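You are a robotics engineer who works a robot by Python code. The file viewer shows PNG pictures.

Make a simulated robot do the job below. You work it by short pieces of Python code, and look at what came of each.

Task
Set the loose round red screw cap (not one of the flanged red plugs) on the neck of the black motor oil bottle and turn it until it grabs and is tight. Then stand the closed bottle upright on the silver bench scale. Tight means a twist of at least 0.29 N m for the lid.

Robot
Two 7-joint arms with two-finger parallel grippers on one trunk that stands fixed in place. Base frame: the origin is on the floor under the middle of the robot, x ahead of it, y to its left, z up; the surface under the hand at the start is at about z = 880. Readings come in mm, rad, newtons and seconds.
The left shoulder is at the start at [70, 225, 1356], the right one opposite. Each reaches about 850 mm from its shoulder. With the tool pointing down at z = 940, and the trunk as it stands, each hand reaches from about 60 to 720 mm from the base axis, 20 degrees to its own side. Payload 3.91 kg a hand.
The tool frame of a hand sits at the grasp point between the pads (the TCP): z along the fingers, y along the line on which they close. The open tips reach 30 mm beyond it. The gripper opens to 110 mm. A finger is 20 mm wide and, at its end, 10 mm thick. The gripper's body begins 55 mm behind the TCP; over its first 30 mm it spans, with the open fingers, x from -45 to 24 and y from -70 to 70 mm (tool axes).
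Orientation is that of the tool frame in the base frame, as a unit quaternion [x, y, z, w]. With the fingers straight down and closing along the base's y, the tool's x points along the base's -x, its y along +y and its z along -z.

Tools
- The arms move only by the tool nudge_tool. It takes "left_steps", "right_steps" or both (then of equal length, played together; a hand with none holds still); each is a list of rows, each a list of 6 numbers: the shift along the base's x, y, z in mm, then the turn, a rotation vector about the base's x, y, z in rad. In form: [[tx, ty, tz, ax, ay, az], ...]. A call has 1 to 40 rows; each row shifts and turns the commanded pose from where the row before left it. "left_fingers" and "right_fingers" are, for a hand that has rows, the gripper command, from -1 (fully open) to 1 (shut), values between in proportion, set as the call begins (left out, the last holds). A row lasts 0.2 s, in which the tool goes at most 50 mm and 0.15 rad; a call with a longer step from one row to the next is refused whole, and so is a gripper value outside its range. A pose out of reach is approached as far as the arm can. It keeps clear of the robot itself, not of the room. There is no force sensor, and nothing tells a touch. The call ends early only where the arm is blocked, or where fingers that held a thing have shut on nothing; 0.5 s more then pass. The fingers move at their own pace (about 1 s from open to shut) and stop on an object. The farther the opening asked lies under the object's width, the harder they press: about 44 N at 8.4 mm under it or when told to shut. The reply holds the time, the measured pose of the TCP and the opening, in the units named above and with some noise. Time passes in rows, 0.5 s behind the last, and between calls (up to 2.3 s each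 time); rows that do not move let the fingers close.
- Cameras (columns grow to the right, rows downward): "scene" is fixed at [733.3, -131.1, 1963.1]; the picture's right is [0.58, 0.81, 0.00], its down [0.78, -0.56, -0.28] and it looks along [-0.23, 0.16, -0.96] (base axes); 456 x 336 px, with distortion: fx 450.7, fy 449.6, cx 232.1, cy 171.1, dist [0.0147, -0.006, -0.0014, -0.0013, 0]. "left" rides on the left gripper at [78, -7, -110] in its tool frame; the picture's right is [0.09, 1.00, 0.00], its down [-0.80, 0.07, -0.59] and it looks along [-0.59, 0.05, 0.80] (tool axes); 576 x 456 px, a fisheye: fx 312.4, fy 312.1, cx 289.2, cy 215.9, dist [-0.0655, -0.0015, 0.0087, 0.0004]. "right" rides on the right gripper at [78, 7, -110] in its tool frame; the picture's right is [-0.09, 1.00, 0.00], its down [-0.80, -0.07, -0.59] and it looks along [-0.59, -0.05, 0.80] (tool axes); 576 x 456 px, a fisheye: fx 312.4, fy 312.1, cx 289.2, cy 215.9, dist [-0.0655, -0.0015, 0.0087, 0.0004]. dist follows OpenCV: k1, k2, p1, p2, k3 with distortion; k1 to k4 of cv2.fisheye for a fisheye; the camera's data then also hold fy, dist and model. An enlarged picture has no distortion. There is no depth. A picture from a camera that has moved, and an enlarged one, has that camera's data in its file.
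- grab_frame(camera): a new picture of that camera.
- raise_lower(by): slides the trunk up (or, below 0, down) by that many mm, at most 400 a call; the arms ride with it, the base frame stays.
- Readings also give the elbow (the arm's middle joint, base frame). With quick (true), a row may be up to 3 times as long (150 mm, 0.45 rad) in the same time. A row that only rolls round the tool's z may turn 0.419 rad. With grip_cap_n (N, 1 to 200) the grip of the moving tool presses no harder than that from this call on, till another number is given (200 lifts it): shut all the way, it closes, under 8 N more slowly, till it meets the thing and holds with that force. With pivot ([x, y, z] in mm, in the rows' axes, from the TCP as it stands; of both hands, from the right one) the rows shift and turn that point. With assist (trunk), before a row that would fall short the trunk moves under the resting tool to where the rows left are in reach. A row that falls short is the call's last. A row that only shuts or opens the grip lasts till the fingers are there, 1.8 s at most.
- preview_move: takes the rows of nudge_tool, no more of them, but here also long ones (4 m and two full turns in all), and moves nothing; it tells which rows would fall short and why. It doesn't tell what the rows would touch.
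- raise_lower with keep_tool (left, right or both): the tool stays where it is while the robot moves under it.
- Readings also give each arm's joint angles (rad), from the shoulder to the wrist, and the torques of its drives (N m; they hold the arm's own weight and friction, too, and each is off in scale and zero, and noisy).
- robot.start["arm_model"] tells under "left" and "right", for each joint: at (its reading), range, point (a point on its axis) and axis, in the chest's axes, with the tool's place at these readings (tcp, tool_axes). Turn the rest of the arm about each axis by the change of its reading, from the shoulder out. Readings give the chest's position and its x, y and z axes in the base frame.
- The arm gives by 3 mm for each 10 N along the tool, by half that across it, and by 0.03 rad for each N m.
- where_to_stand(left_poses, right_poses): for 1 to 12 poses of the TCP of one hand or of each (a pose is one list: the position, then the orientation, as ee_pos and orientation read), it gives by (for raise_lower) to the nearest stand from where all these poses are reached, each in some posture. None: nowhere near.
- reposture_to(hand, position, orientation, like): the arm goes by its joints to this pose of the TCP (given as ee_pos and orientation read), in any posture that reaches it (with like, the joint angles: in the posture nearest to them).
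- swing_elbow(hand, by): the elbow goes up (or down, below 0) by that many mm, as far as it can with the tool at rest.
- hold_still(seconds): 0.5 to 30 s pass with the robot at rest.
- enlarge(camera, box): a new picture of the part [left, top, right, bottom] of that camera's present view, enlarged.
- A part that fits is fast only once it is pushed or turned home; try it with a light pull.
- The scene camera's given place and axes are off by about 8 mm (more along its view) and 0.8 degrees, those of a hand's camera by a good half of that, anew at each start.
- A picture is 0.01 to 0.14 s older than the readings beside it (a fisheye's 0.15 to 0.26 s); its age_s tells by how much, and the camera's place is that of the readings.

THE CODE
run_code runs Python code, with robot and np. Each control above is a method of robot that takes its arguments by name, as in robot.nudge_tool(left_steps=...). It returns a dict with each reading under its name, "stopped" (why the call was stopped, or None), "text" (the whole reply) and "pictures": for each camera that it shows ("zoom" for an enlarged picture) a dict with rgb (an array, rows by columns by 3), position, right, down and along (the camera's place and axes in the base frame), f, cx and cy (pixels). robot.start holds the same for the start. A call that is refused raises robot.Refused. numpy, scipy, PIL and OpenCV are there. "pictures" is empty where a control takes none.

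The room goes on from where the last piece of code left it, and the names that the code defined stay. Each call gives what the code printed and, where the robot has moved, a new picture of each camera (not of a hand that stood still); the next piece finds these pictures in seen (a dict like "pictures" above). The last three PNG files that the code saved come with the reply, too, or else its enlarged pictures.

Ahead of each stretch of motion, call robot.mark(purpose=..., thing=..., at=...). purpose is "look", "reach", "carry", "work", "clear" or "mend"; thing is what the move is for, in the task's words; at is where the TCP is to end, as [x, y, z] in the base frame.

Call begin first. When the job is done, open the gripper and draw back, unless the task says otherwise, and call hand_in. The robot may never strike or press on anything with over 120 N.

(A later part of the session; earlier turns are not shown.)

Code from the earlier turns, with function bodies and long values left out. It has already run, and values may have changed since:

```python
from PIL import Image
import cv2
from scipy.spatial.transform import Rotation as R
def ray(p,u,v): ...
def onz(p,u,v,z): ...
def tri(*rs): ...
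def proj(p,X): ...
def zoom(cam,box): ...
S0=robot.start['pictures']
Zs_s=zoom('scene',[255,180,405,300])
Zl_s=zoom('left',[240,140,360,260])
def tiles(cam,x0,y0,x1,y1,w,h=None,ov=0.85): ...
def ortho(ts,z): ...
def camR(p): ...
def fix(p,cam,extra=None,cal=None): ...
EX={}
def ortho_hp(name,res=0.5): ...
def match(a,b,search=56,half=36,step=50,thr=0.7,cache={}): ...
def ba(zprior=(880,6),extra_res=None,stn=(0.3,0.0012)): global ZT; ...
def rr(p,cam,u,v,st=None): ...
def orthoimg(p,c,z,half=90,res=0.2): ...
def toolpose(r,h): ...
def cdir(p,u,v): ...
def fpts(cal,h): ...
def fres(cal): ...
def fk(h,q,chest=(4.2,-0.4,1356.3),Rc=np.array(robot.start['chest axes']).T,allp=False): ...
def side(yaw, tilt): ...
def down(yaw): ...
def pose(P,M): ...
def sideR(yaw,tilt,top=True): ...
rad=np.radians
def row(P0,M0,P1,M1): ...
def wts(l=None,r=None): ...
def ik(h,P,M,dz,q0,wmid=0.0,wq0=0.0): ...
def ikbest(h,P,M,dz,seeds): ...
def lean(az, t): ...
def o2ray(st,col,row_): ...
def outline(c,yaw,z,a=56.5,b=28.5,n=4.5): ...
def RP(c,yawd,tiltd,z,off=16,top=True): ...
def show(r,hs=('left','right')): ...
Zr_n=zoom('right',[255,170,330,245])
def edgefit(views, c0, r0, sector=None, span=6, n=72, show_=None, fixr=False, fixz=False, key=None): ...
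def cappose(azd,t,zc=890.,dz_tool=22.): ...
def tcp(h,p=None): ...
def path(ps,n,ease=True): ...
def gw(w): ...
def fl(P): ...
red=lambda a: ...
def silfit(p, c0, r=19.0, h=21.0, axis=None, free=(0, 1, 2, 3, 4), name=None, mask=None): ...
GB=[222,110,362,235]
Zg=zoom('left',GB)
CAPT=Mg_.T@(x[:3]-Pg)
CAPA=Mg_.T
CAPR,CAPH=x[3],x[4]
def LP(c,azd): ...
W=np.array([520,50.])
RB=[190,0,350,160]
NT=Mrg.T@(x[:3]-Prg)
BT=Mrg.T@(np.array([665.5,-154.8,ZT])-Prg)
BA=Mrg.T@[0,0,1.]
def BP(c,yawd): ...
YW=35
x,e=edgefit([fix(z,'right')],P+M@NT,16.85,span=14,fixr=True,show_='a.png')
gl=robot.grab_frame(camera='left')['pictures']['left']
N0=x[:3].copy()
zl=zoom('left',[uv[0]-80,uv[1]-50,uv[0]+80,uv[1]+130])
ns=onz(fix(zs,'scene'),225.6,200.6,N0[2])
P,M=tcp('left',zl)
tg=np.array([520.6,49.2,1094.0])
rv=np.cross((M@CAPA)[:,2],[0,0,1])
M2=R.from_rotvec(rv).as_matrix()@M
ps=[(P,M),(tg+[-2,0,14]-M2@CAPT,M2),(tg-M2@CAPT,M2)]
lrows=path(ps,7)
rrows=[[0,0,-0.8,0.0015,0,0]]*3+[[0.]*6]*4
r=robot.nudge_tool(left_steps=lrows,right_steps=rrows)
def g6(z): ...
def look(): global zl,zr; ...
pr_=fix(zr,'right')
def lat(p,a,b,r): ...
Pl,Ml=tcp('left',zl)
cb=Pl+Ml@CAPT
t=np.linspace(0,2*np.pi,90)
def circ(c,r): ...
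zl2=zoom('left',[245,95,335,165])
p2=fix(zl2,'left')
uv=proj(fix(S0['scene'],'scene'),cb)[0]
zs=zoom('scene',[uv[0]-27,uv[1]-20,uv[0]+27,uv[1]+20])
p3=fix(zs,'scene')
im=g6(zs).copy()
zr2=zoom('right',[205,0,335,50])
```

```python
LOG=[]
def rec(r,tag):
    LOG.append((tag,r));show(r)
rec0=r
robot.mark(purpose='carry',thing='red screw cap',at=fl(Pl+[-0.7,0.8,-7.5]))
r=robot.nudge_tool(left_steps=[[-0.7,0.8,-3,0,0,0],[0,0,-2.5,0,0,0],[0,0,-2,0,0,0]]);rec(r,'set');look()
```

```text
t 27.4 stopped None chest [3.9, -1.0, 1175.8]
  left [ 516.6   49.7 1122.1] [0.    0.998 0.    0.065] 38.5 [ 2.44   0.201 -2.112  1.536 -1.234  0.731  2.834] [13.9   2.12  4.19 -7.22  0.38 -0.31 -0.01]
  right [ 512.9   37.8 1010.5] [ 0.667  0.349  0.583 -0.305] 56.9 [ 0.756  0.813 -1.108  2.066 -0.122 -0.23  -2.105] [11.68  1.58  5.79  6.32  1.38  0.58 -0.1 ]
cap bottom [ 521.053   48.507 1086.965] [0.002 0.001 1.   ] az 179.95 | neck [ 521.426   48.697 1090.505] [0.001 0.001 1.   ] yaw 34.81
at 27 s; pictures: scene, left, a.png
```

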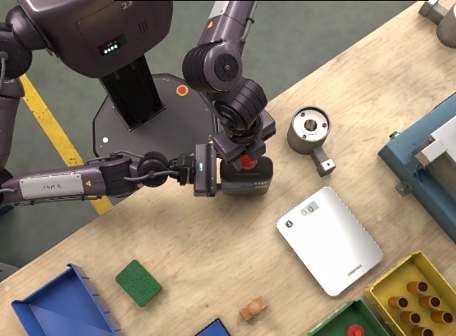

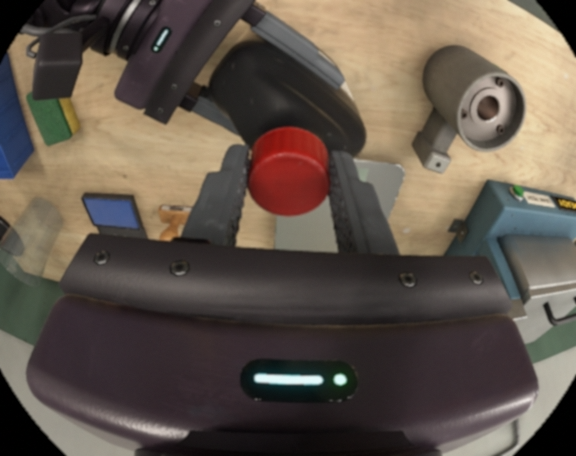

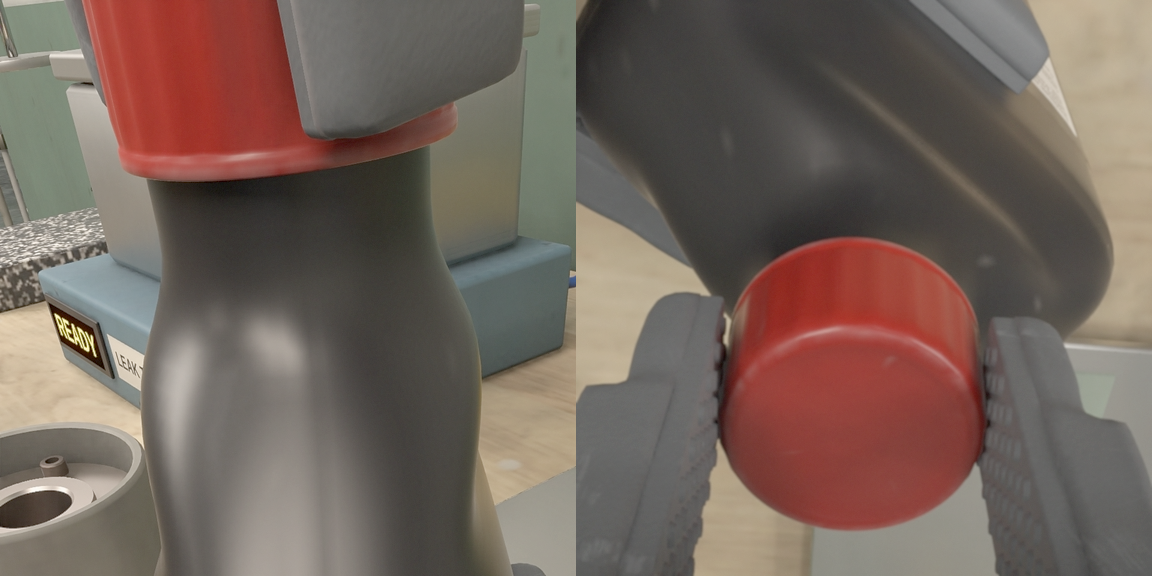

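```python
def capedge(z):
    m=(cv2.GaussianBlur(red(z['rgb'].astype(float)),(0,0),1)>0.15)&(z['rgb'][...,0]>45);p=fix(z,'right');Pr,Mr=tcp('right',z);nk=Pr+Mr@NT;out=[]
    for u_ in (180,230,280,330,380):
        v=np.nonzero(m[:400,u_])[0]
        if len(v)==0: out.append(np.nan);continue
        o,d=ray(p,u_,v.max()+.5);a=d[:2]@d[:2];b=2*d[:2]@(o-nk)[:2];c=(o-nk)[:2]@(o-nk)[:2]-19.2**2;s=(-b-np.sqrt(b*b-4*a*c))/(2*a);out.append((o+s*d)[2]-nk[2])
    return np.array(out)
print('edge',capedge(zr))
robot.mark(purpose='carry',thing='red screw cap',at=fl(Pl+[-0.7,0.8,-11.5]))
r=robot.nudge_tool(left_steps=[[0,0,-2,0,0,0],[0,0,-2,0,0,0]]);rec(r,'set2');look();print('edge',capedge(zr))
```

```text
edge [-2.008 -2.005 -1.929 -1.815 -1.85 ]
t 27.8 stopped None chest [3.4, -1.0, 1176.0]
  left [ 516.5   49.7 1122.1] [0.    0.998 0.    0.066] 38.5 [ 2.438  0.201 -2.112  1.536 -1.234  0.728  2.834] [10.98  1.99  3.41 -5.3   0.42 -0.24 -0.03]
  right [ 512.8   37.8 1010.5] [ 0.667  0.349  0.583 -0.305] 56.9 [ 0.756  0.813 -1.108  2.066 -0.122 -0.23  -2.107] [12.23  0.88  5.63  6.38  1.11  0.97 -0.14]
cap bottom [ 520.977   48.47  1086.928] [0.    0.001 1.   ] az 179.95 | neck [ 521.338   48.789 1090.507] [0.    0.001 1.   ] yaw 34.82
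edge [-3.335 -3.192 -3.176 -3.056 -3.107]
at 28 s; pictures: scene, a.png
```

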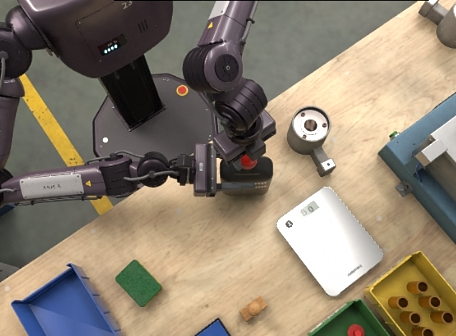

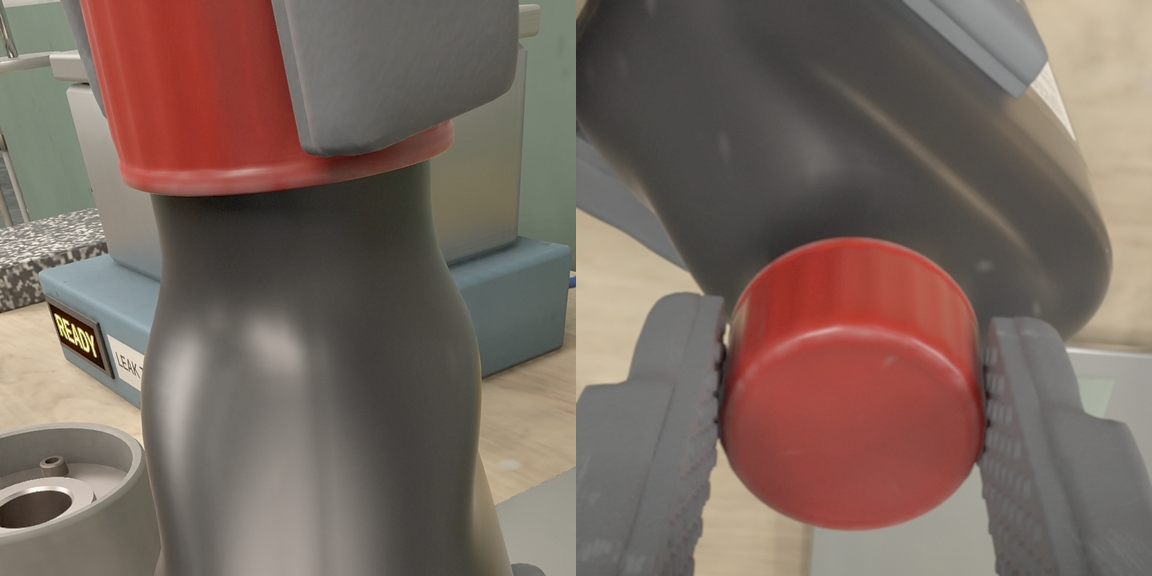

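```python
TURN=0
def turn(a,step=0.15,dz=0.,**kw):
    global r,TURN
    Pl,Ml=tcp('left');n=int(np.ceil(abs(a)/step-1e-6))
    rows=[[0,0,dz/n,0,0,-a/n*0.9999]]*n;pv=[float(v) for v in Ml@CAPT]
    r=robot.nudge_tool(left_steps=rows,pivot=pv,**kw);TURN+=a;print('TURN',round(TURN,2));rec(r,TURN)
Pl,Ml=tcp('left')
print(robot.preview_move(left_steps=[[0,0,0,0,0,-0.149]]*40,pivot=[float(v) for v in Ml@CAPT])['text'])
robot.mark(purpose='work',thing='red screw cap',at=fl(Pl))
turn(1.8,grip_cap_n=28);look();print('edge',capedge(zr))
```

```text
every row is in reach
TURN 1.8
t 30.6 stopped None chest [3.0, -1.3, 1177.1]
  left [ 521.8   52.6 1120.4] [ 0.781  0.621 -0.052  0.039] 38.5 [ 2.501  0.169 -2.337  1.485 -0.927  1.021  1.107] [12.62  1.83  2.74 -6.49  0.45 -0.45 -0.02]
  right [ 512.9   37.8 1010.5] [ 0.668  0.348  0.583 -0.305] 56.9 [ 0.754  0.812 -1.11   2.065 -0.12  -0.232 -2.107] [11.95  1.03  5.58  6.51  1.31  1.14 -0.14]
cap bottom [ 521.563   48.898 1083.938] [0.003 0.001 1.   ] az 76.96 | neck [ 520.908   49.377 1090.534] [0.002 0.001 1.   ] yaw 34.92
edge [-4.214 -4.209 -4.181 -4.233 -4.309]
at 31 s; pictures: scene, left, a.png
```

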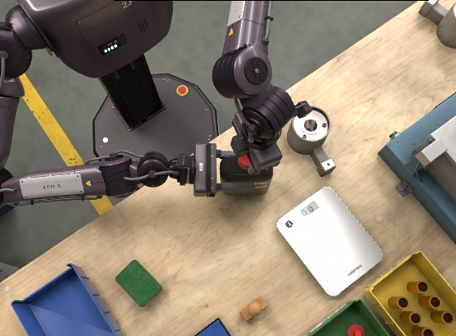

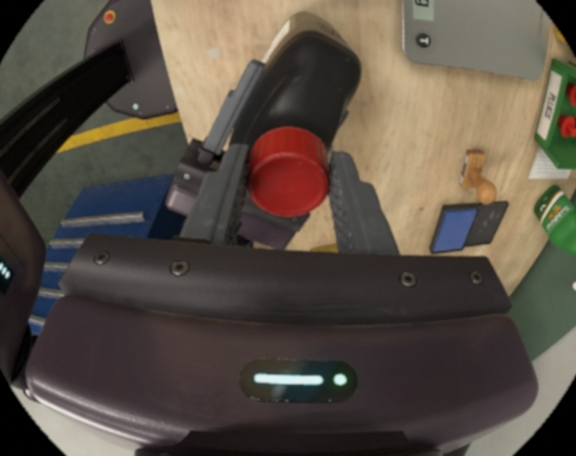

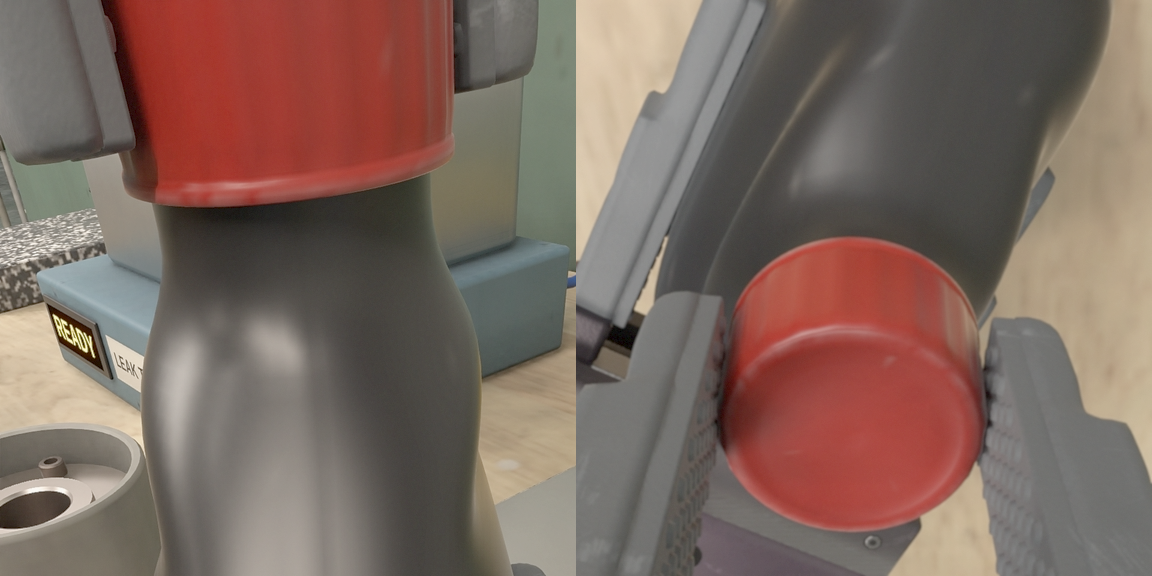

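```python
robot.mark(purpose='work',thing='red screw cap',at=fl(tcp('left')[0]))
for a in (1.65,0.9):
    turn(a,dz=-0.5*a);look();print('edge',capedge(zr))
    if r['stopped'] or abs(r['left_joint torques'][6])>0.17: break
```

```text
TURN 3.45
t 33.1 stopped None chest [4.4, -1.0, 1175.0]
  left [ 524.9   46.5 1119.9] [ 0.987 -0.149 -0.065 -0.013] 38.5 [ 2.555 -0.11  -2.576  1.356 -0.75   1.283 -0.466] [13.29  4.12  1.92 -7.78  0.34 -0.18 -0.03]
  right [ 513.    37.4 1010.6] [ 0.668  0.346  0.584 -0.305] 56.9 [ 0.754  0.813 -1.108  2.066 -0.119 -0.23  -2.105] [11.66  1.23  5.66  6.86  1.04  0.8  -0.17]
cap bottom [ 521.06    48.165 1084.278] [ 0.    -0.003  1.   ] az -17.16 | neck [ 520.573   47.869 1091.315] [ 0.003 -0.     1.   ] yaw 34.84
edge [-5.405 -5.356 -5.315 -5.373 -5.296]
TURN 4.35
t 34.7 stopped None chest [4.0, -0.9, 1175.0]
  left [ 523.3   43.5 1119. ] [ 0.824 -0.563 -0.055 -0.037] 38.5 [ 2.601 -0.159 -2.574  1.4   -0.761  1.216 -1.339] [11.81  4.09  1.39 -7.63  0.32 -0.51 -0.18]
  right [ 513.    37.6 1010.5] [ 0.668  0.347  0.583 -0.305] 56.9 [ 0.754  0.812 -1.108  2.066 -0.119 -0.236 -2.105] [11.89  1.38  5.73  6.94  1.02  1.13 -0.11]
cap bottom [ 521.898   48.181 1084.676] [ 0.001 -0.002  1.   ] az -68.77 | neck [ 522.179   48.258 1090.039] [ 0. -0.  1.] yaw 34.96
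edge [-6.01     nan -5.864 -5.997 -6.002]
at 35 s; pictures: scene, left, a.png
```

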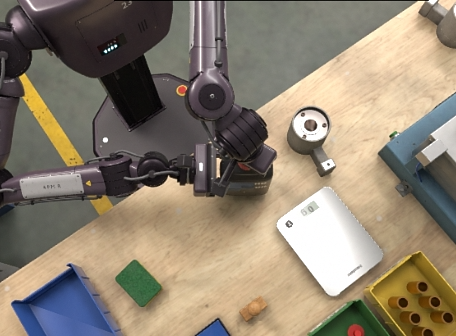

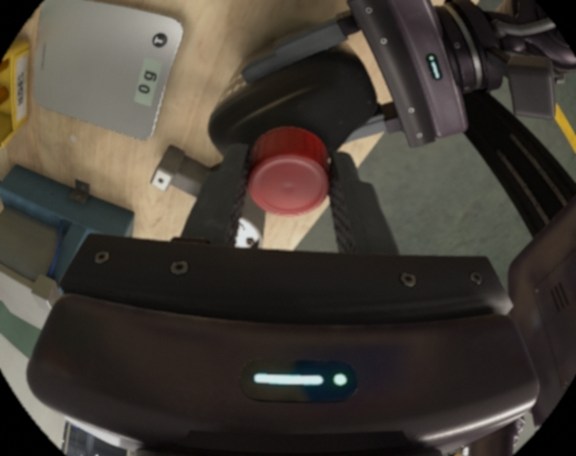

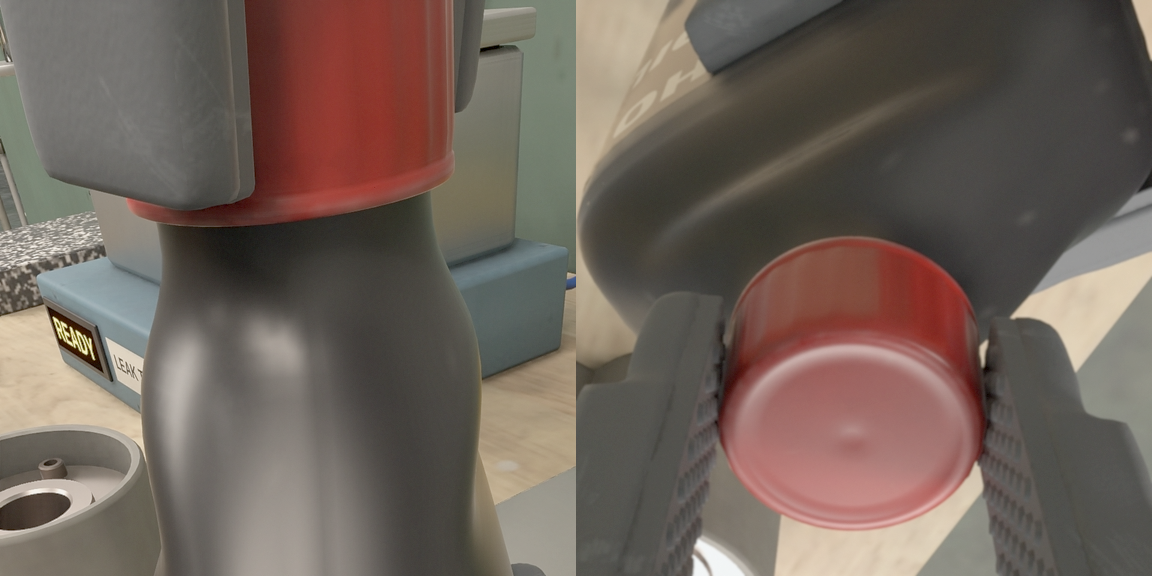

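```python
robot.mark(purpose='work',thing='red screw cap',at=fl(tcp('left')[0]))
for i in range(5):
    turn(0.3,dz=-0.12);look();print('edge',capedge(zr))
    if r['stopped'] or abs(r['left_joint torques'][6])>0.38: break
```

```text
TURN 4.65
t 35.5 stopped None chest [4.5, -0.9, 1175.3]
  left [ 521.    43.4 1117.2] [ 0.735 -0.675 -0.048 -0.045] 38.5 [ 2.599 -0.133 -2.517  1.422 -0.855  1.147 -1.669] [12.63  4.79  2.08 -7.22  0.59 -0.25 -0.45]
  right [ 512.9   37.6 1010.5] [ 0.669  0.343  0.586 -0.301] 56.9 [ 0.75   0.81  -1.11   2.072 -0.11  -0.25  -2.112] [11.76  0.86  5.61  6.52  1.02  1.08 -0.15]
cap bottom [ 521.175   48.019 1082.931] [-0.  0.  1.] az -85.34 | neck [ 521.791   48.158 1090.246] [0.001 0.001 1.   ] yaw 35.63
edge [   nan -6.094 -6.115 -6.069 -6.076]
at 35 s; pictures: scene, left, a.png
```

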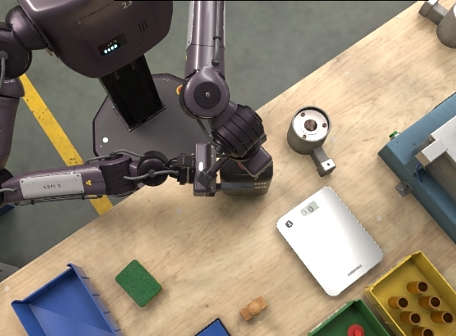

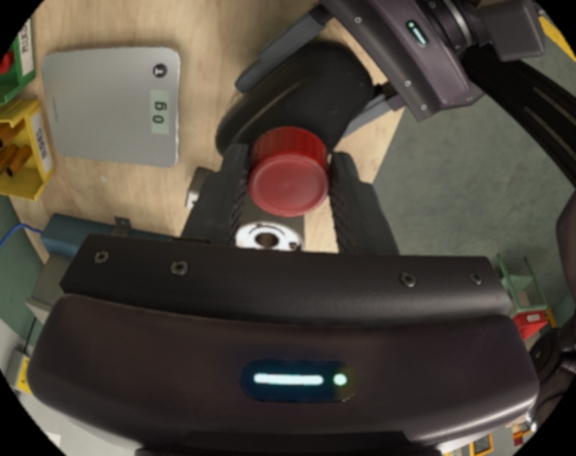

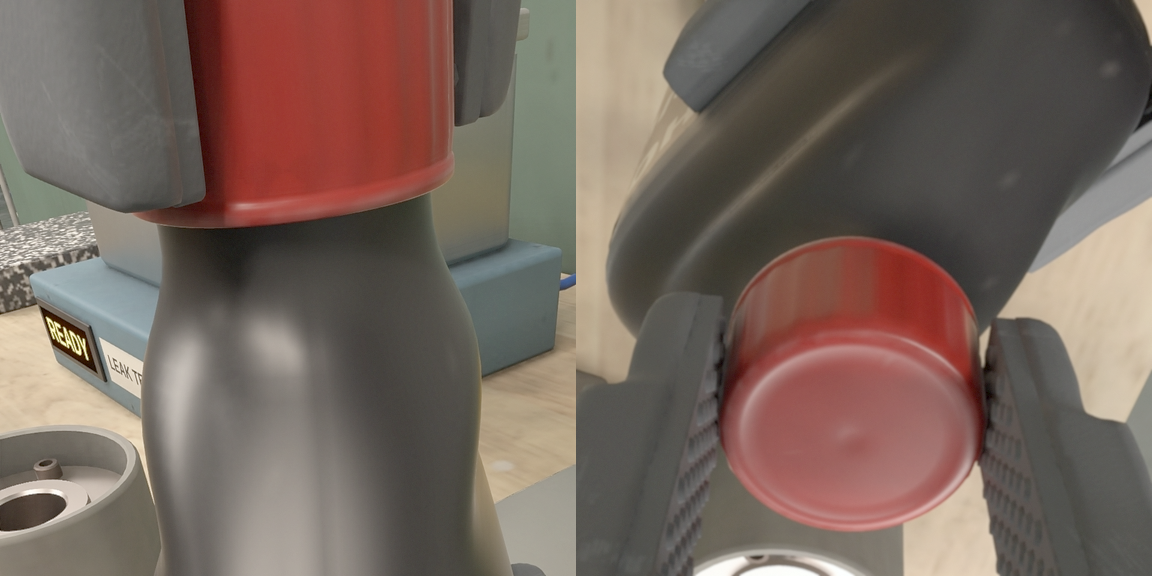

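```python
z=zoom('left',GB)
def hp(z):
    g=z['rgb'][...,1].astype(np.float32);return np.clip(128+14*(cv2.GaussianBlur(g,(0,0),1.2)-cv2.GaussianBlur(g,(0,0),6)),0,255).astype(np.uint8)
Image.fromarray(np.hstack([hp(Zg),hp(z)])).save('b.png')
r=robot.hold_still(seconds=0.5);rec(r,'hold');look()
```

```text
t 36.0 stopped None chest [4.5, -1.0, 1175.3]
  left [ 521.1   43.4 1117.2] [ 0.734 -0.676 -0.049 -0.045] 38.5 [ 2.599 -0.133 -2.517  1.422 -0.855  1.147 -1.67 ] [12.83  4.54  1.95 -7.13  0.62 -0.3  -0.44]
  right [ 513.    37.5 1010.5] [ 0.669  0.343  0.586 -0.301] 56.9 [ 0.75   0.81  -1.11   2.072 -0.11  -0.25  -2.112] [11.98  1.13  5.54  6.63  0.79  1.28 -0.07]
cap bottom [ 521.189   48.    1082.877] [-0. -0.  1.] az -85.41 | neck [ 521.845   48.124 1090.241] [0.001 0.001 1.   ] yaw 35.67
at 36 s; pictures: scene, b.png, a.png
```

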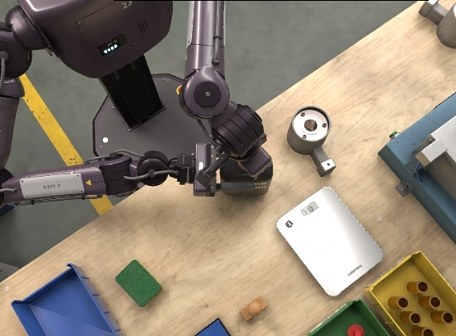

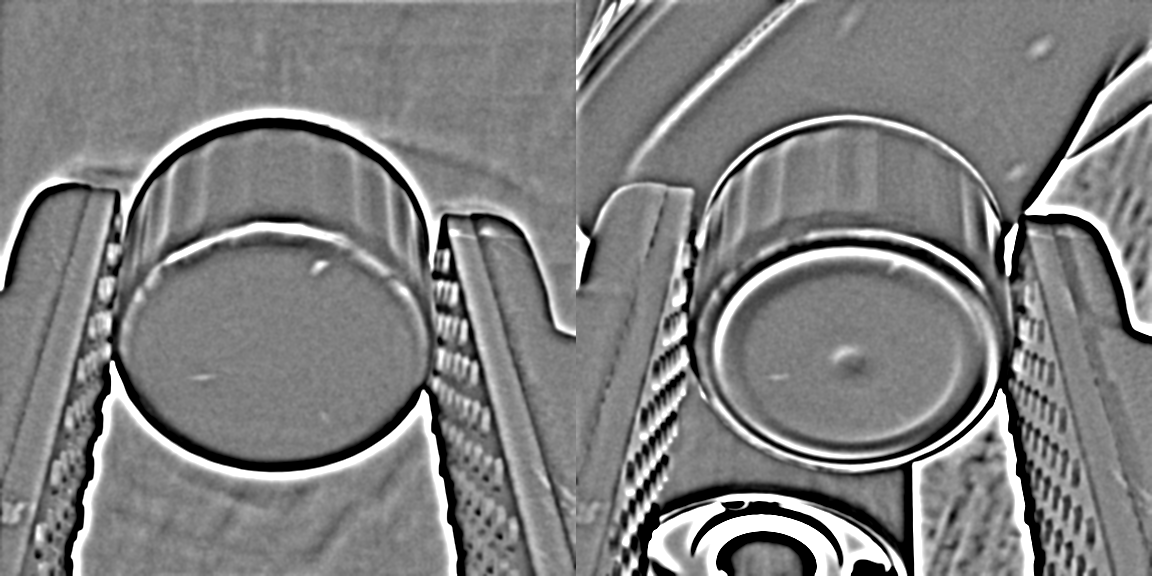

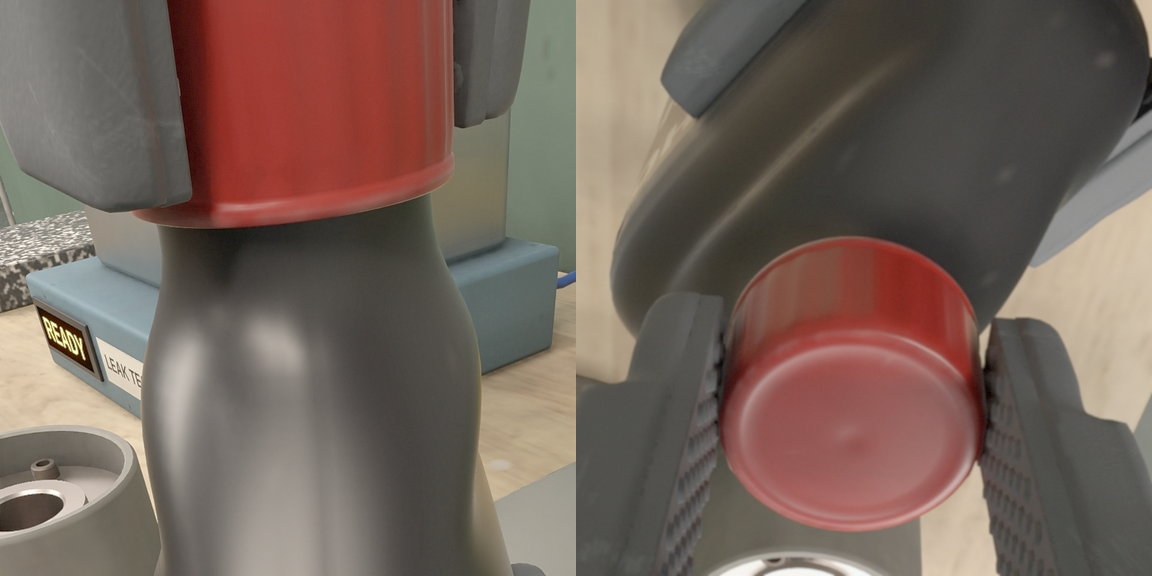

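```python
def patch(p,x0,x1,y0,y1,z,res=0.25):
    Y,X=np.meshgrid(np.arange(y0,y1,res),np.arange(x0,x1,res));uv=proj(p,np.c_[X.ravel(),Y.ravel(),np.full(X.size,z)]).reshape(X.shape+(2,)).astype(np.float32)
    g=cv2.remap(p['rgb'],uv[...,0],uv[...,1],cv2.INTER_LINEAR,borderMode=cv2.BORDER_REPLICATE).astype(np.float32).mean(2);g=cv2.GaussianBlur(g,(0,0),1.5)-cv2.GaussianBlur(g,(0,0),10);g-=g.mean();return g/np.linalg.norm(g)
zs_=np.arange(888,906,0.25)
for nm,a,b,bx in (('disp s-r',fix(Zs_s,'scene'),fix(Zr_n,'right',EX['r1']),(655,674,112,146)),('disp s-l',fix(Zs_s,'scene'),fix(Zl_s,'left',EX['l0']),(655,674,112,146)),('name s-l',fix(Zs_s,'scene'),fix(Zl_s,'left',EX['l0']),(830,848,105,155))):
    c=[(patch(a,*bx,z)*patch(b,*bx,z)).sum() for z in zs_];print(nm,zs_[np.argmax(c)],max(c))
for uv in ((578,263),(748,484)):
    o,d=o2ray('s0',*uv);print('scale',o+d*(897-o[2])/d[2])
Pl,Ml=tcp('left')
robot.mark(purpose='work',thing='red screw cap',at=fl(Pl+[0,0,1]))
r=robot.nudge_tool(left_steps=[[0,0,2.2,0,0,0]]*2+[[0.]*6]);rec(r,'pull');look();print('edge',capedge(zr))
```

```text
disp s-r 898.25 0.99396694
disp s-l 898.5 0.9719528
name s-l 898.25 0.90428674
scale [640.255  46.325 897.   ]
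scale [858.747 213.799 897.   ]
t 36.6 stopped None chest [4.6, -1.9, 1174.9]
  left [ 521.    43.  1117.3] [ 0.733 -0.677 -0.048 -0.046] 38.5 [ 2.58  -0.122 -2.485  1.407 -0.935  1.133 -1.724] [ 16.09   5.15   2.48 -10.16   0.41  -0.08  -0.42]
  right [ 512.9   38.3 1010.5] [ 0.669  0.343  0.586 -0.302] 56.9 [ 0.749  0.812 -1.11   2.075 -0.108 -0.25  -2.112] [11.57  1.27  5.64  6.21  0.93  1.33 -0.16]
cap bottom [ 522.022   47.32  1083.291] [-0.001 -0.002  1.   ] az -85.44 | neck [ 521.749   47.742 1090.317] [ 0.    -0.001  1.   ] yaw 35.66
edge [-6.015 -6.206 -6.141 -6.099 -6.105]
at 37 s; pictures: scene, a.png
```

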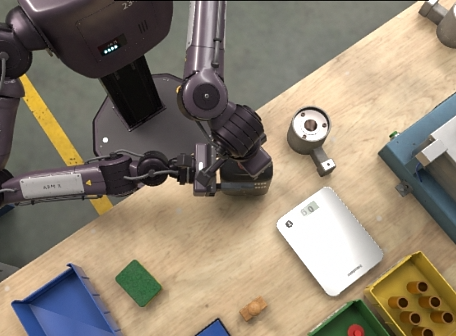

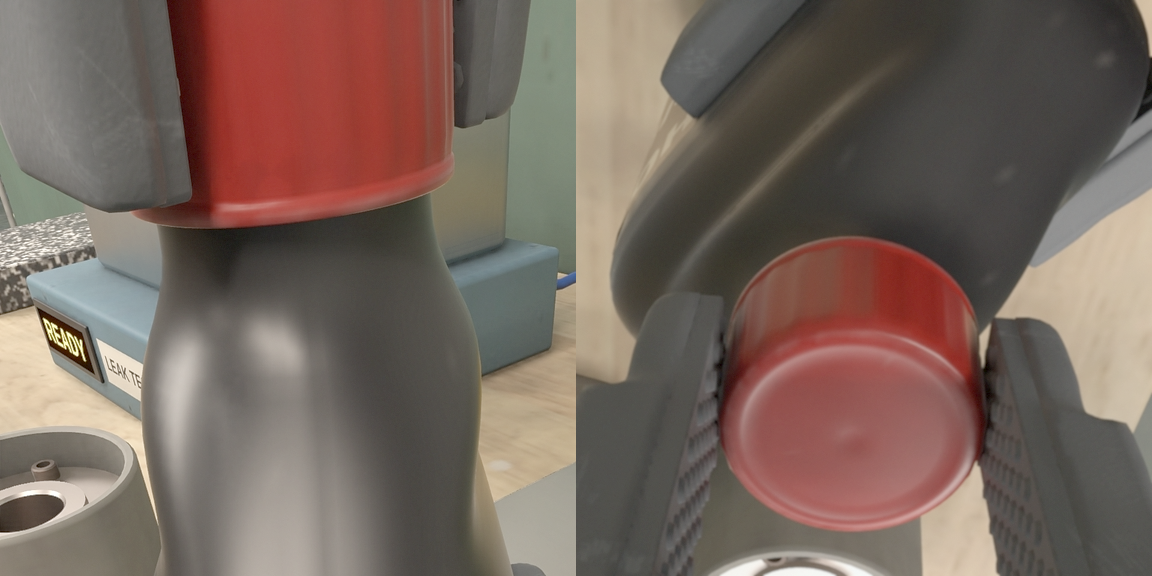

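```python
Pl,Ml=tcp('left')
end=np.array([450,175,1195.])
lrows=[[0.]*6]*3+path([(Pl,Ml),(Pl+[-1,2,42],Ml),(end,Ml)],9)
pv=robot.preview_move(left_steps=lrows)['text'];print(pv,np.abs(lrows).max(0));assert pv.startswith('every')
robot.mark(purpose='clear',thing='red screw cap',at=fl(end))
r=robot.nudge_tool(left_steps=lrows,left_fingers=-1);rec(r,'clear')
zr=zoom('right',RB);print('edge',capedge(zr));Image.fromarray(g6(zr)).save('a.png')
Pr,Mr=tcp('right',zr);print(Pr+Mr@BT,Mr@BA)
SC=np.array([752,130.]);ZS=898.3
ps=[(Pr,Mr),BP([W[0]+10,W[1]+3,ZS+16],YW+1),BP([SC[0]-8,SC[1]-3,ZS+24],55),BP([SC[0],SC[1],ZS+7],55)]
rows=path(ps,15);print(np.abs(rows).max(0),robot.preview_move(right_steps=rows+[[0,0,-9,0,0,0]])['text'])
print(np.cumsum(rows,0)[:,:3]+Pr+Mr@BT)
```

```text
every row is in reach [16.246 29.68  20.174  0.     0.     0.   ]
t 40.5 stopped None chest [4.0, -0.8, 1177.4]
  left [ 449.2  174.9 1197.7] [ 0.728 -0.682 -0.047 -0.046] 110.1 [ 2.875  0.213 -2.508  1.7   -1.267  1.117 -2.121] [10.24  0.63  1.91 -7.86 -0.35 -0.01 -0.07]
  right [ 512.4   37.9 1010.7] [ 0.666  0.349  0.584 -0.306] 56.9 [ 0.756  0.812 -1.11   2.065 -0.12  -0.229 -2.108] [11.45  1.28  6.    5.79  1.42  0.31 -0.1 ]
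edge [-6.186 -6.084 -6.013 -6.055 -6.15 ]
[520.334  48.8   878.426] [0.001 0.002 1.   ]
[31.359 11.299 14.164  0.001  0.     0.039] every row is in reach
[[521.52   49.392 886.679]
 [524.032  50.543 900.842]
 [528.577  52.529 913.599]
 [537.078  56.05  915.636]
 [552.611  62.016 917.255]
 [575.306  70.431 918.723]
 [603.695  80.764 919.947]
 [635.054  92.063 920.884]
 [666.062 103.183 921.538]
 [693.619 113.06  921.946]
 [715.571 120.956 922.165]
 [731.102 126.591 922.258]
 [740.709 130.133 922.251]
 [745.765 132.026 913.17 ]
 [748.419 133.025 905.278]]
at 41 s; pictures: scene, left, a.png
```

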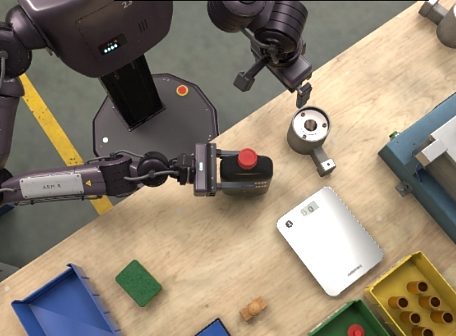

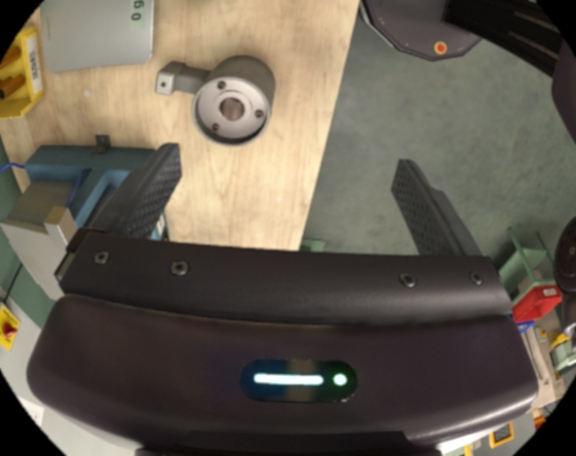

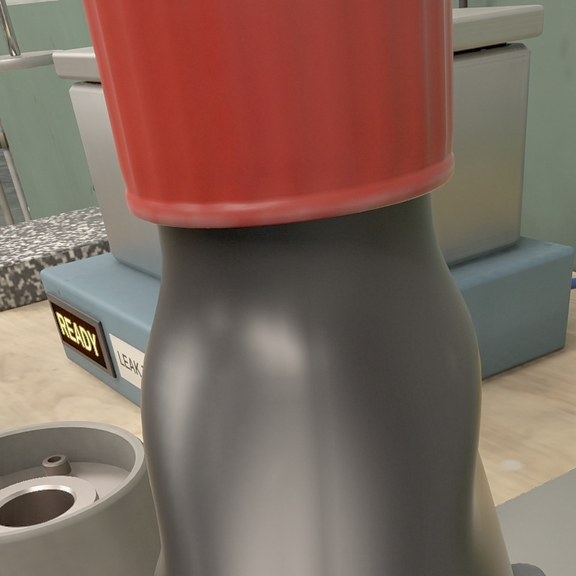

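```python
Pr=np.array([512.8,37.8,1010.5])
ps=[(Pr,Mr),BP([W[0]+22,W[1]+7,ZS+18],YW+1),BP([SC[0]-30,SC[1]-10,ZS+26],53),BP([SC[0],SC[1],ZS+11],55)]
rows=path(ps,16);pv=robot.preview_move(right_steps=rows+[[0,0,-12,0,0,0]])['text'];print(pv);assert pv.startswith('every')
robot.mark(purpose='carry',thing='black motor oil bottle',at=fl(BP([SC[0],SC[1],ZS],55)[0]))
r=robot.nudge_tool(right_steps=rows);show(r,['right'])
zr=zoom('right',RB);print('edge',capedge(zr));Pr,Mr=tcp('right',zr);print('base',Pr+Mr@BT,np.array(r['right_ee_pos'])+Mr@BT,Mr@BA)
zs=zoom('scene',[255,180,405,300]);zl=zoom('left',[20,0,200,130])
```

```text
every row is in reach
t 44.9 stopped None chest [6.4, 0.6, 1175.8]
  right [ 740.9  120.3 1037.5] [ 0.718  0.225  0.629 -0.196] 56.9 [ 1.086  0.154 -1.141  1.162 -0.044 -0.351 -2.14 ] [28.43 -3.12 10.17  9.08  4.7   2.01 -0.05]
edge [-6.17  -6.059 -5.983 -6.022 -6.117]
base [752.649 129.323 906.03 ] [751.36  127.938 907.328] [0.002 0.003 1.   ]
at 45 s; pictures: scene, right, 384_zoom.png, 385_zoom.png, 386_zoom.png
```

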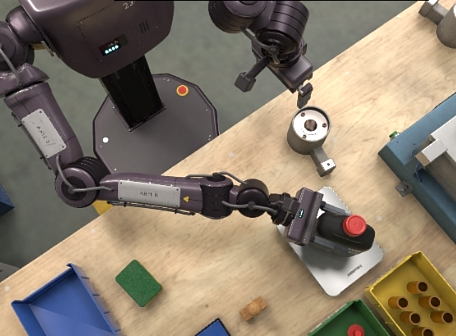

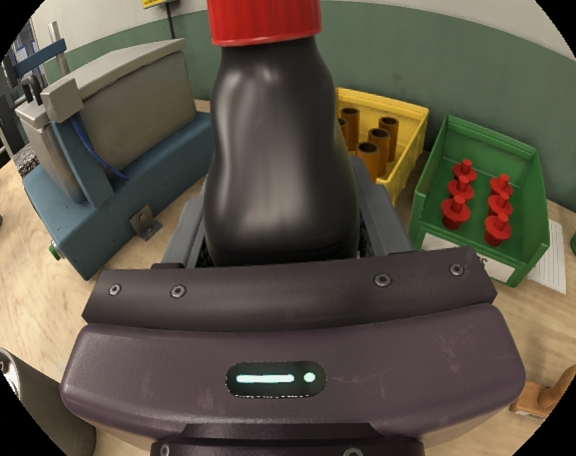

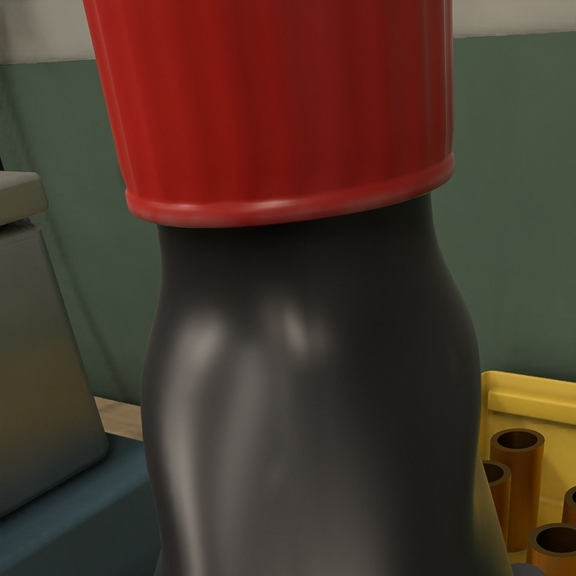

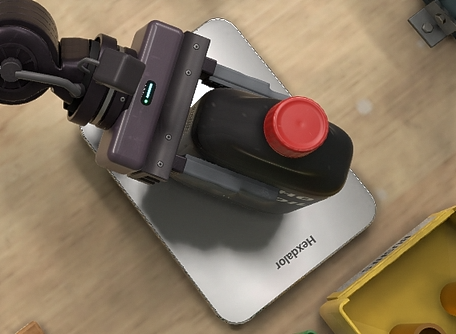

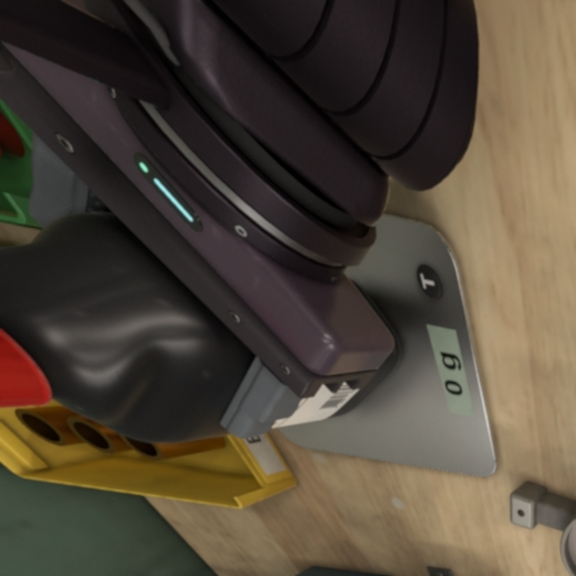

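```python
robot.mark(purpose='carry',thing='black motor oil bottle',at=fl(Pr+[0,0,-8.5]))
r=robot.nudge_tool(right_steps=[[0,0,-4.5,0,0,0],[0,0,-3,0,0,0],[0,0,-2,0,0,0],[0,0,-1.7,0,0,0],[0.]*6]);show(r,['right'])
Pr,Mr=tcp('right');print('base',Pr+Mr@BT,np.array(r['right_ee_pos'])+Mr@BT,Mr@BA)
zl=zoom('left',[20,0,200,130])
```

```text
t 46.0 stopped None chest [5.0, 0.4, 1176.5]
  right [ 741.5  121.9 1028. ] [ 0.718  0.225  0.629 -0.196] 56.9 [ 1.075  0.148 -1.152  1.148 -0.024 -0.333 -2.147] [25.19 -2.75  8.45  7.71  3.12  1.42 -0.02]
base [753.623 129.146 896.602] [752.143 129.816 897.86 ] [0.001 0.001 1.   ]
at 46 s; pictures: scene, right, 390_zoom.png
```

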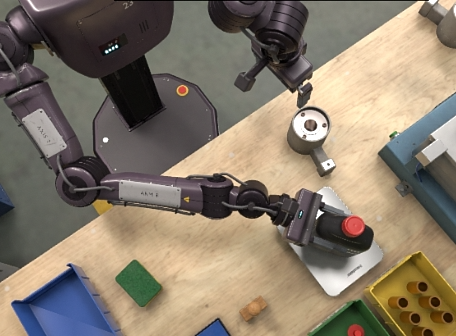

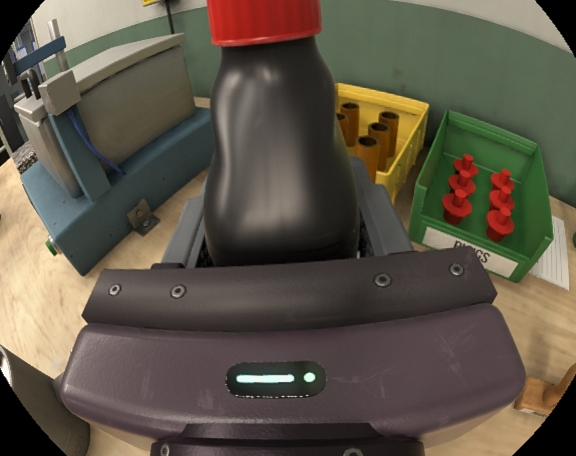

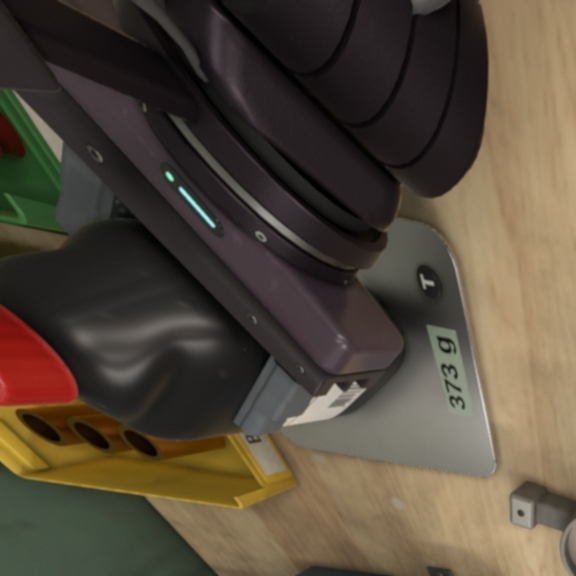

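```python
d=np.array([np.sin(rad(55)),np.cos(rad(55)),0]);end=Pr-150*d+[0,0,25]
rows=[[0,0,-1.2,0,0,0]]+[[0.]*6]*3+path([(Pr,Mr),(end,Mr)],8)
pv=robot.preview_move(right_steps=rows)['text'];print(pv);assert pv.startswith('every')
robot.mark(purpose='clear',thing='black motor oil bottle',at=fl(end))
r=robot.nudge_tool(right_steps=rows,right_fingers=-1);show(r)
zs=zoom('scene',[255,180,405,300]);zr=zoom('right',[150,0,420,270])
a=robot.grab_frame(camera='scene')['pictures']['scene']['rgb']
Image.fromarray(np.hstack([S0['scene']['rgb'],a])).resize((1368,504)).save('a.png');Image.fromarray(zs['rgb']).save('b.png');Image.fromarray(zr['rgb']).save('c.png')
```

```text
every row is in reach
t 48.9 stopped None chest [5.5, -0.5, 1176.0]
  left [ 450.8  176.6 1197.8] [ 0.729 -0.682 -0.047 -0.045] 110.1 [ 2.876  0.211 -2.512  1.698 -1.269  1.119 -2.124] [10.69  1.2   1.9  -7.83 -0.27 -0.13 -0.04]
  right [ 618.8   34.5 1049.3] [ 0.718  0.224  0.628 -0.196] 109.8 [ 0.904  0.6   -1.11   1.857 -0.035 -0.567 -2.084] [17.43  0.04  8.11  5.28  2.12  0.74 -0.03]
at 49 s; pictures: scene, right, a.png, b.png, c.png
```

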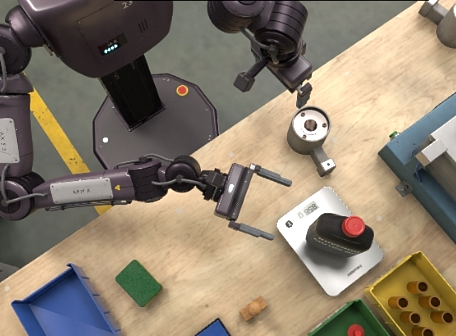

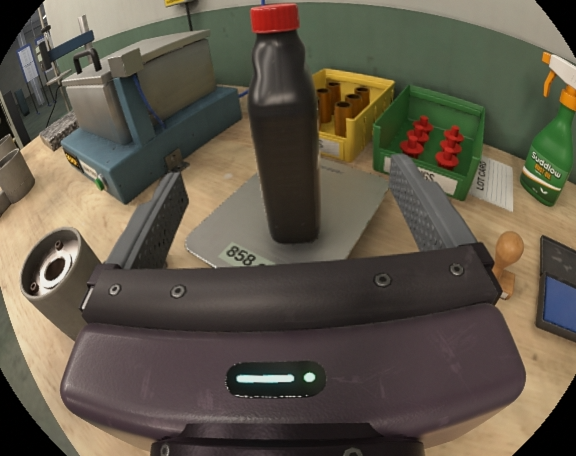

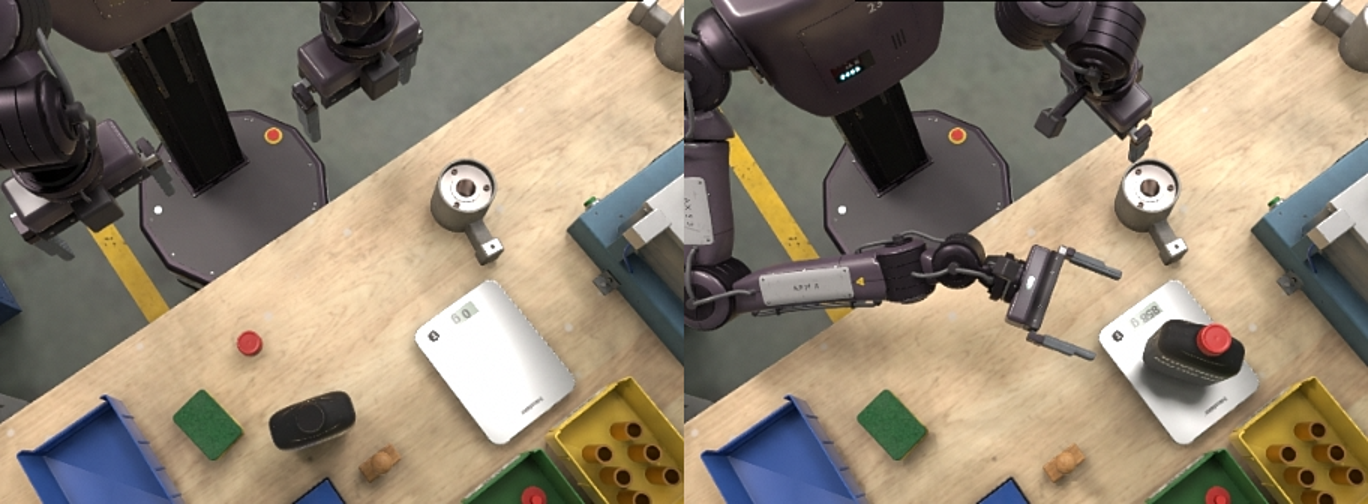

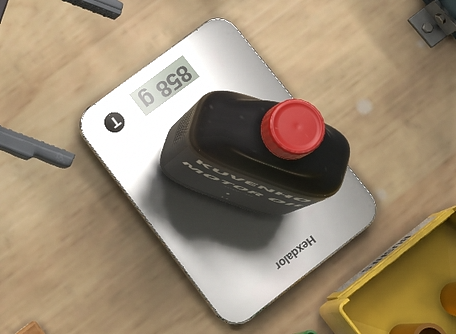

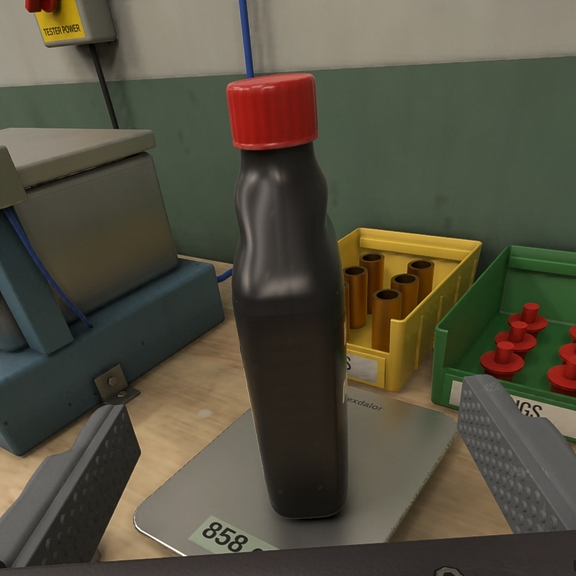

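Request:
hand_in()

```text
Handed in.
```

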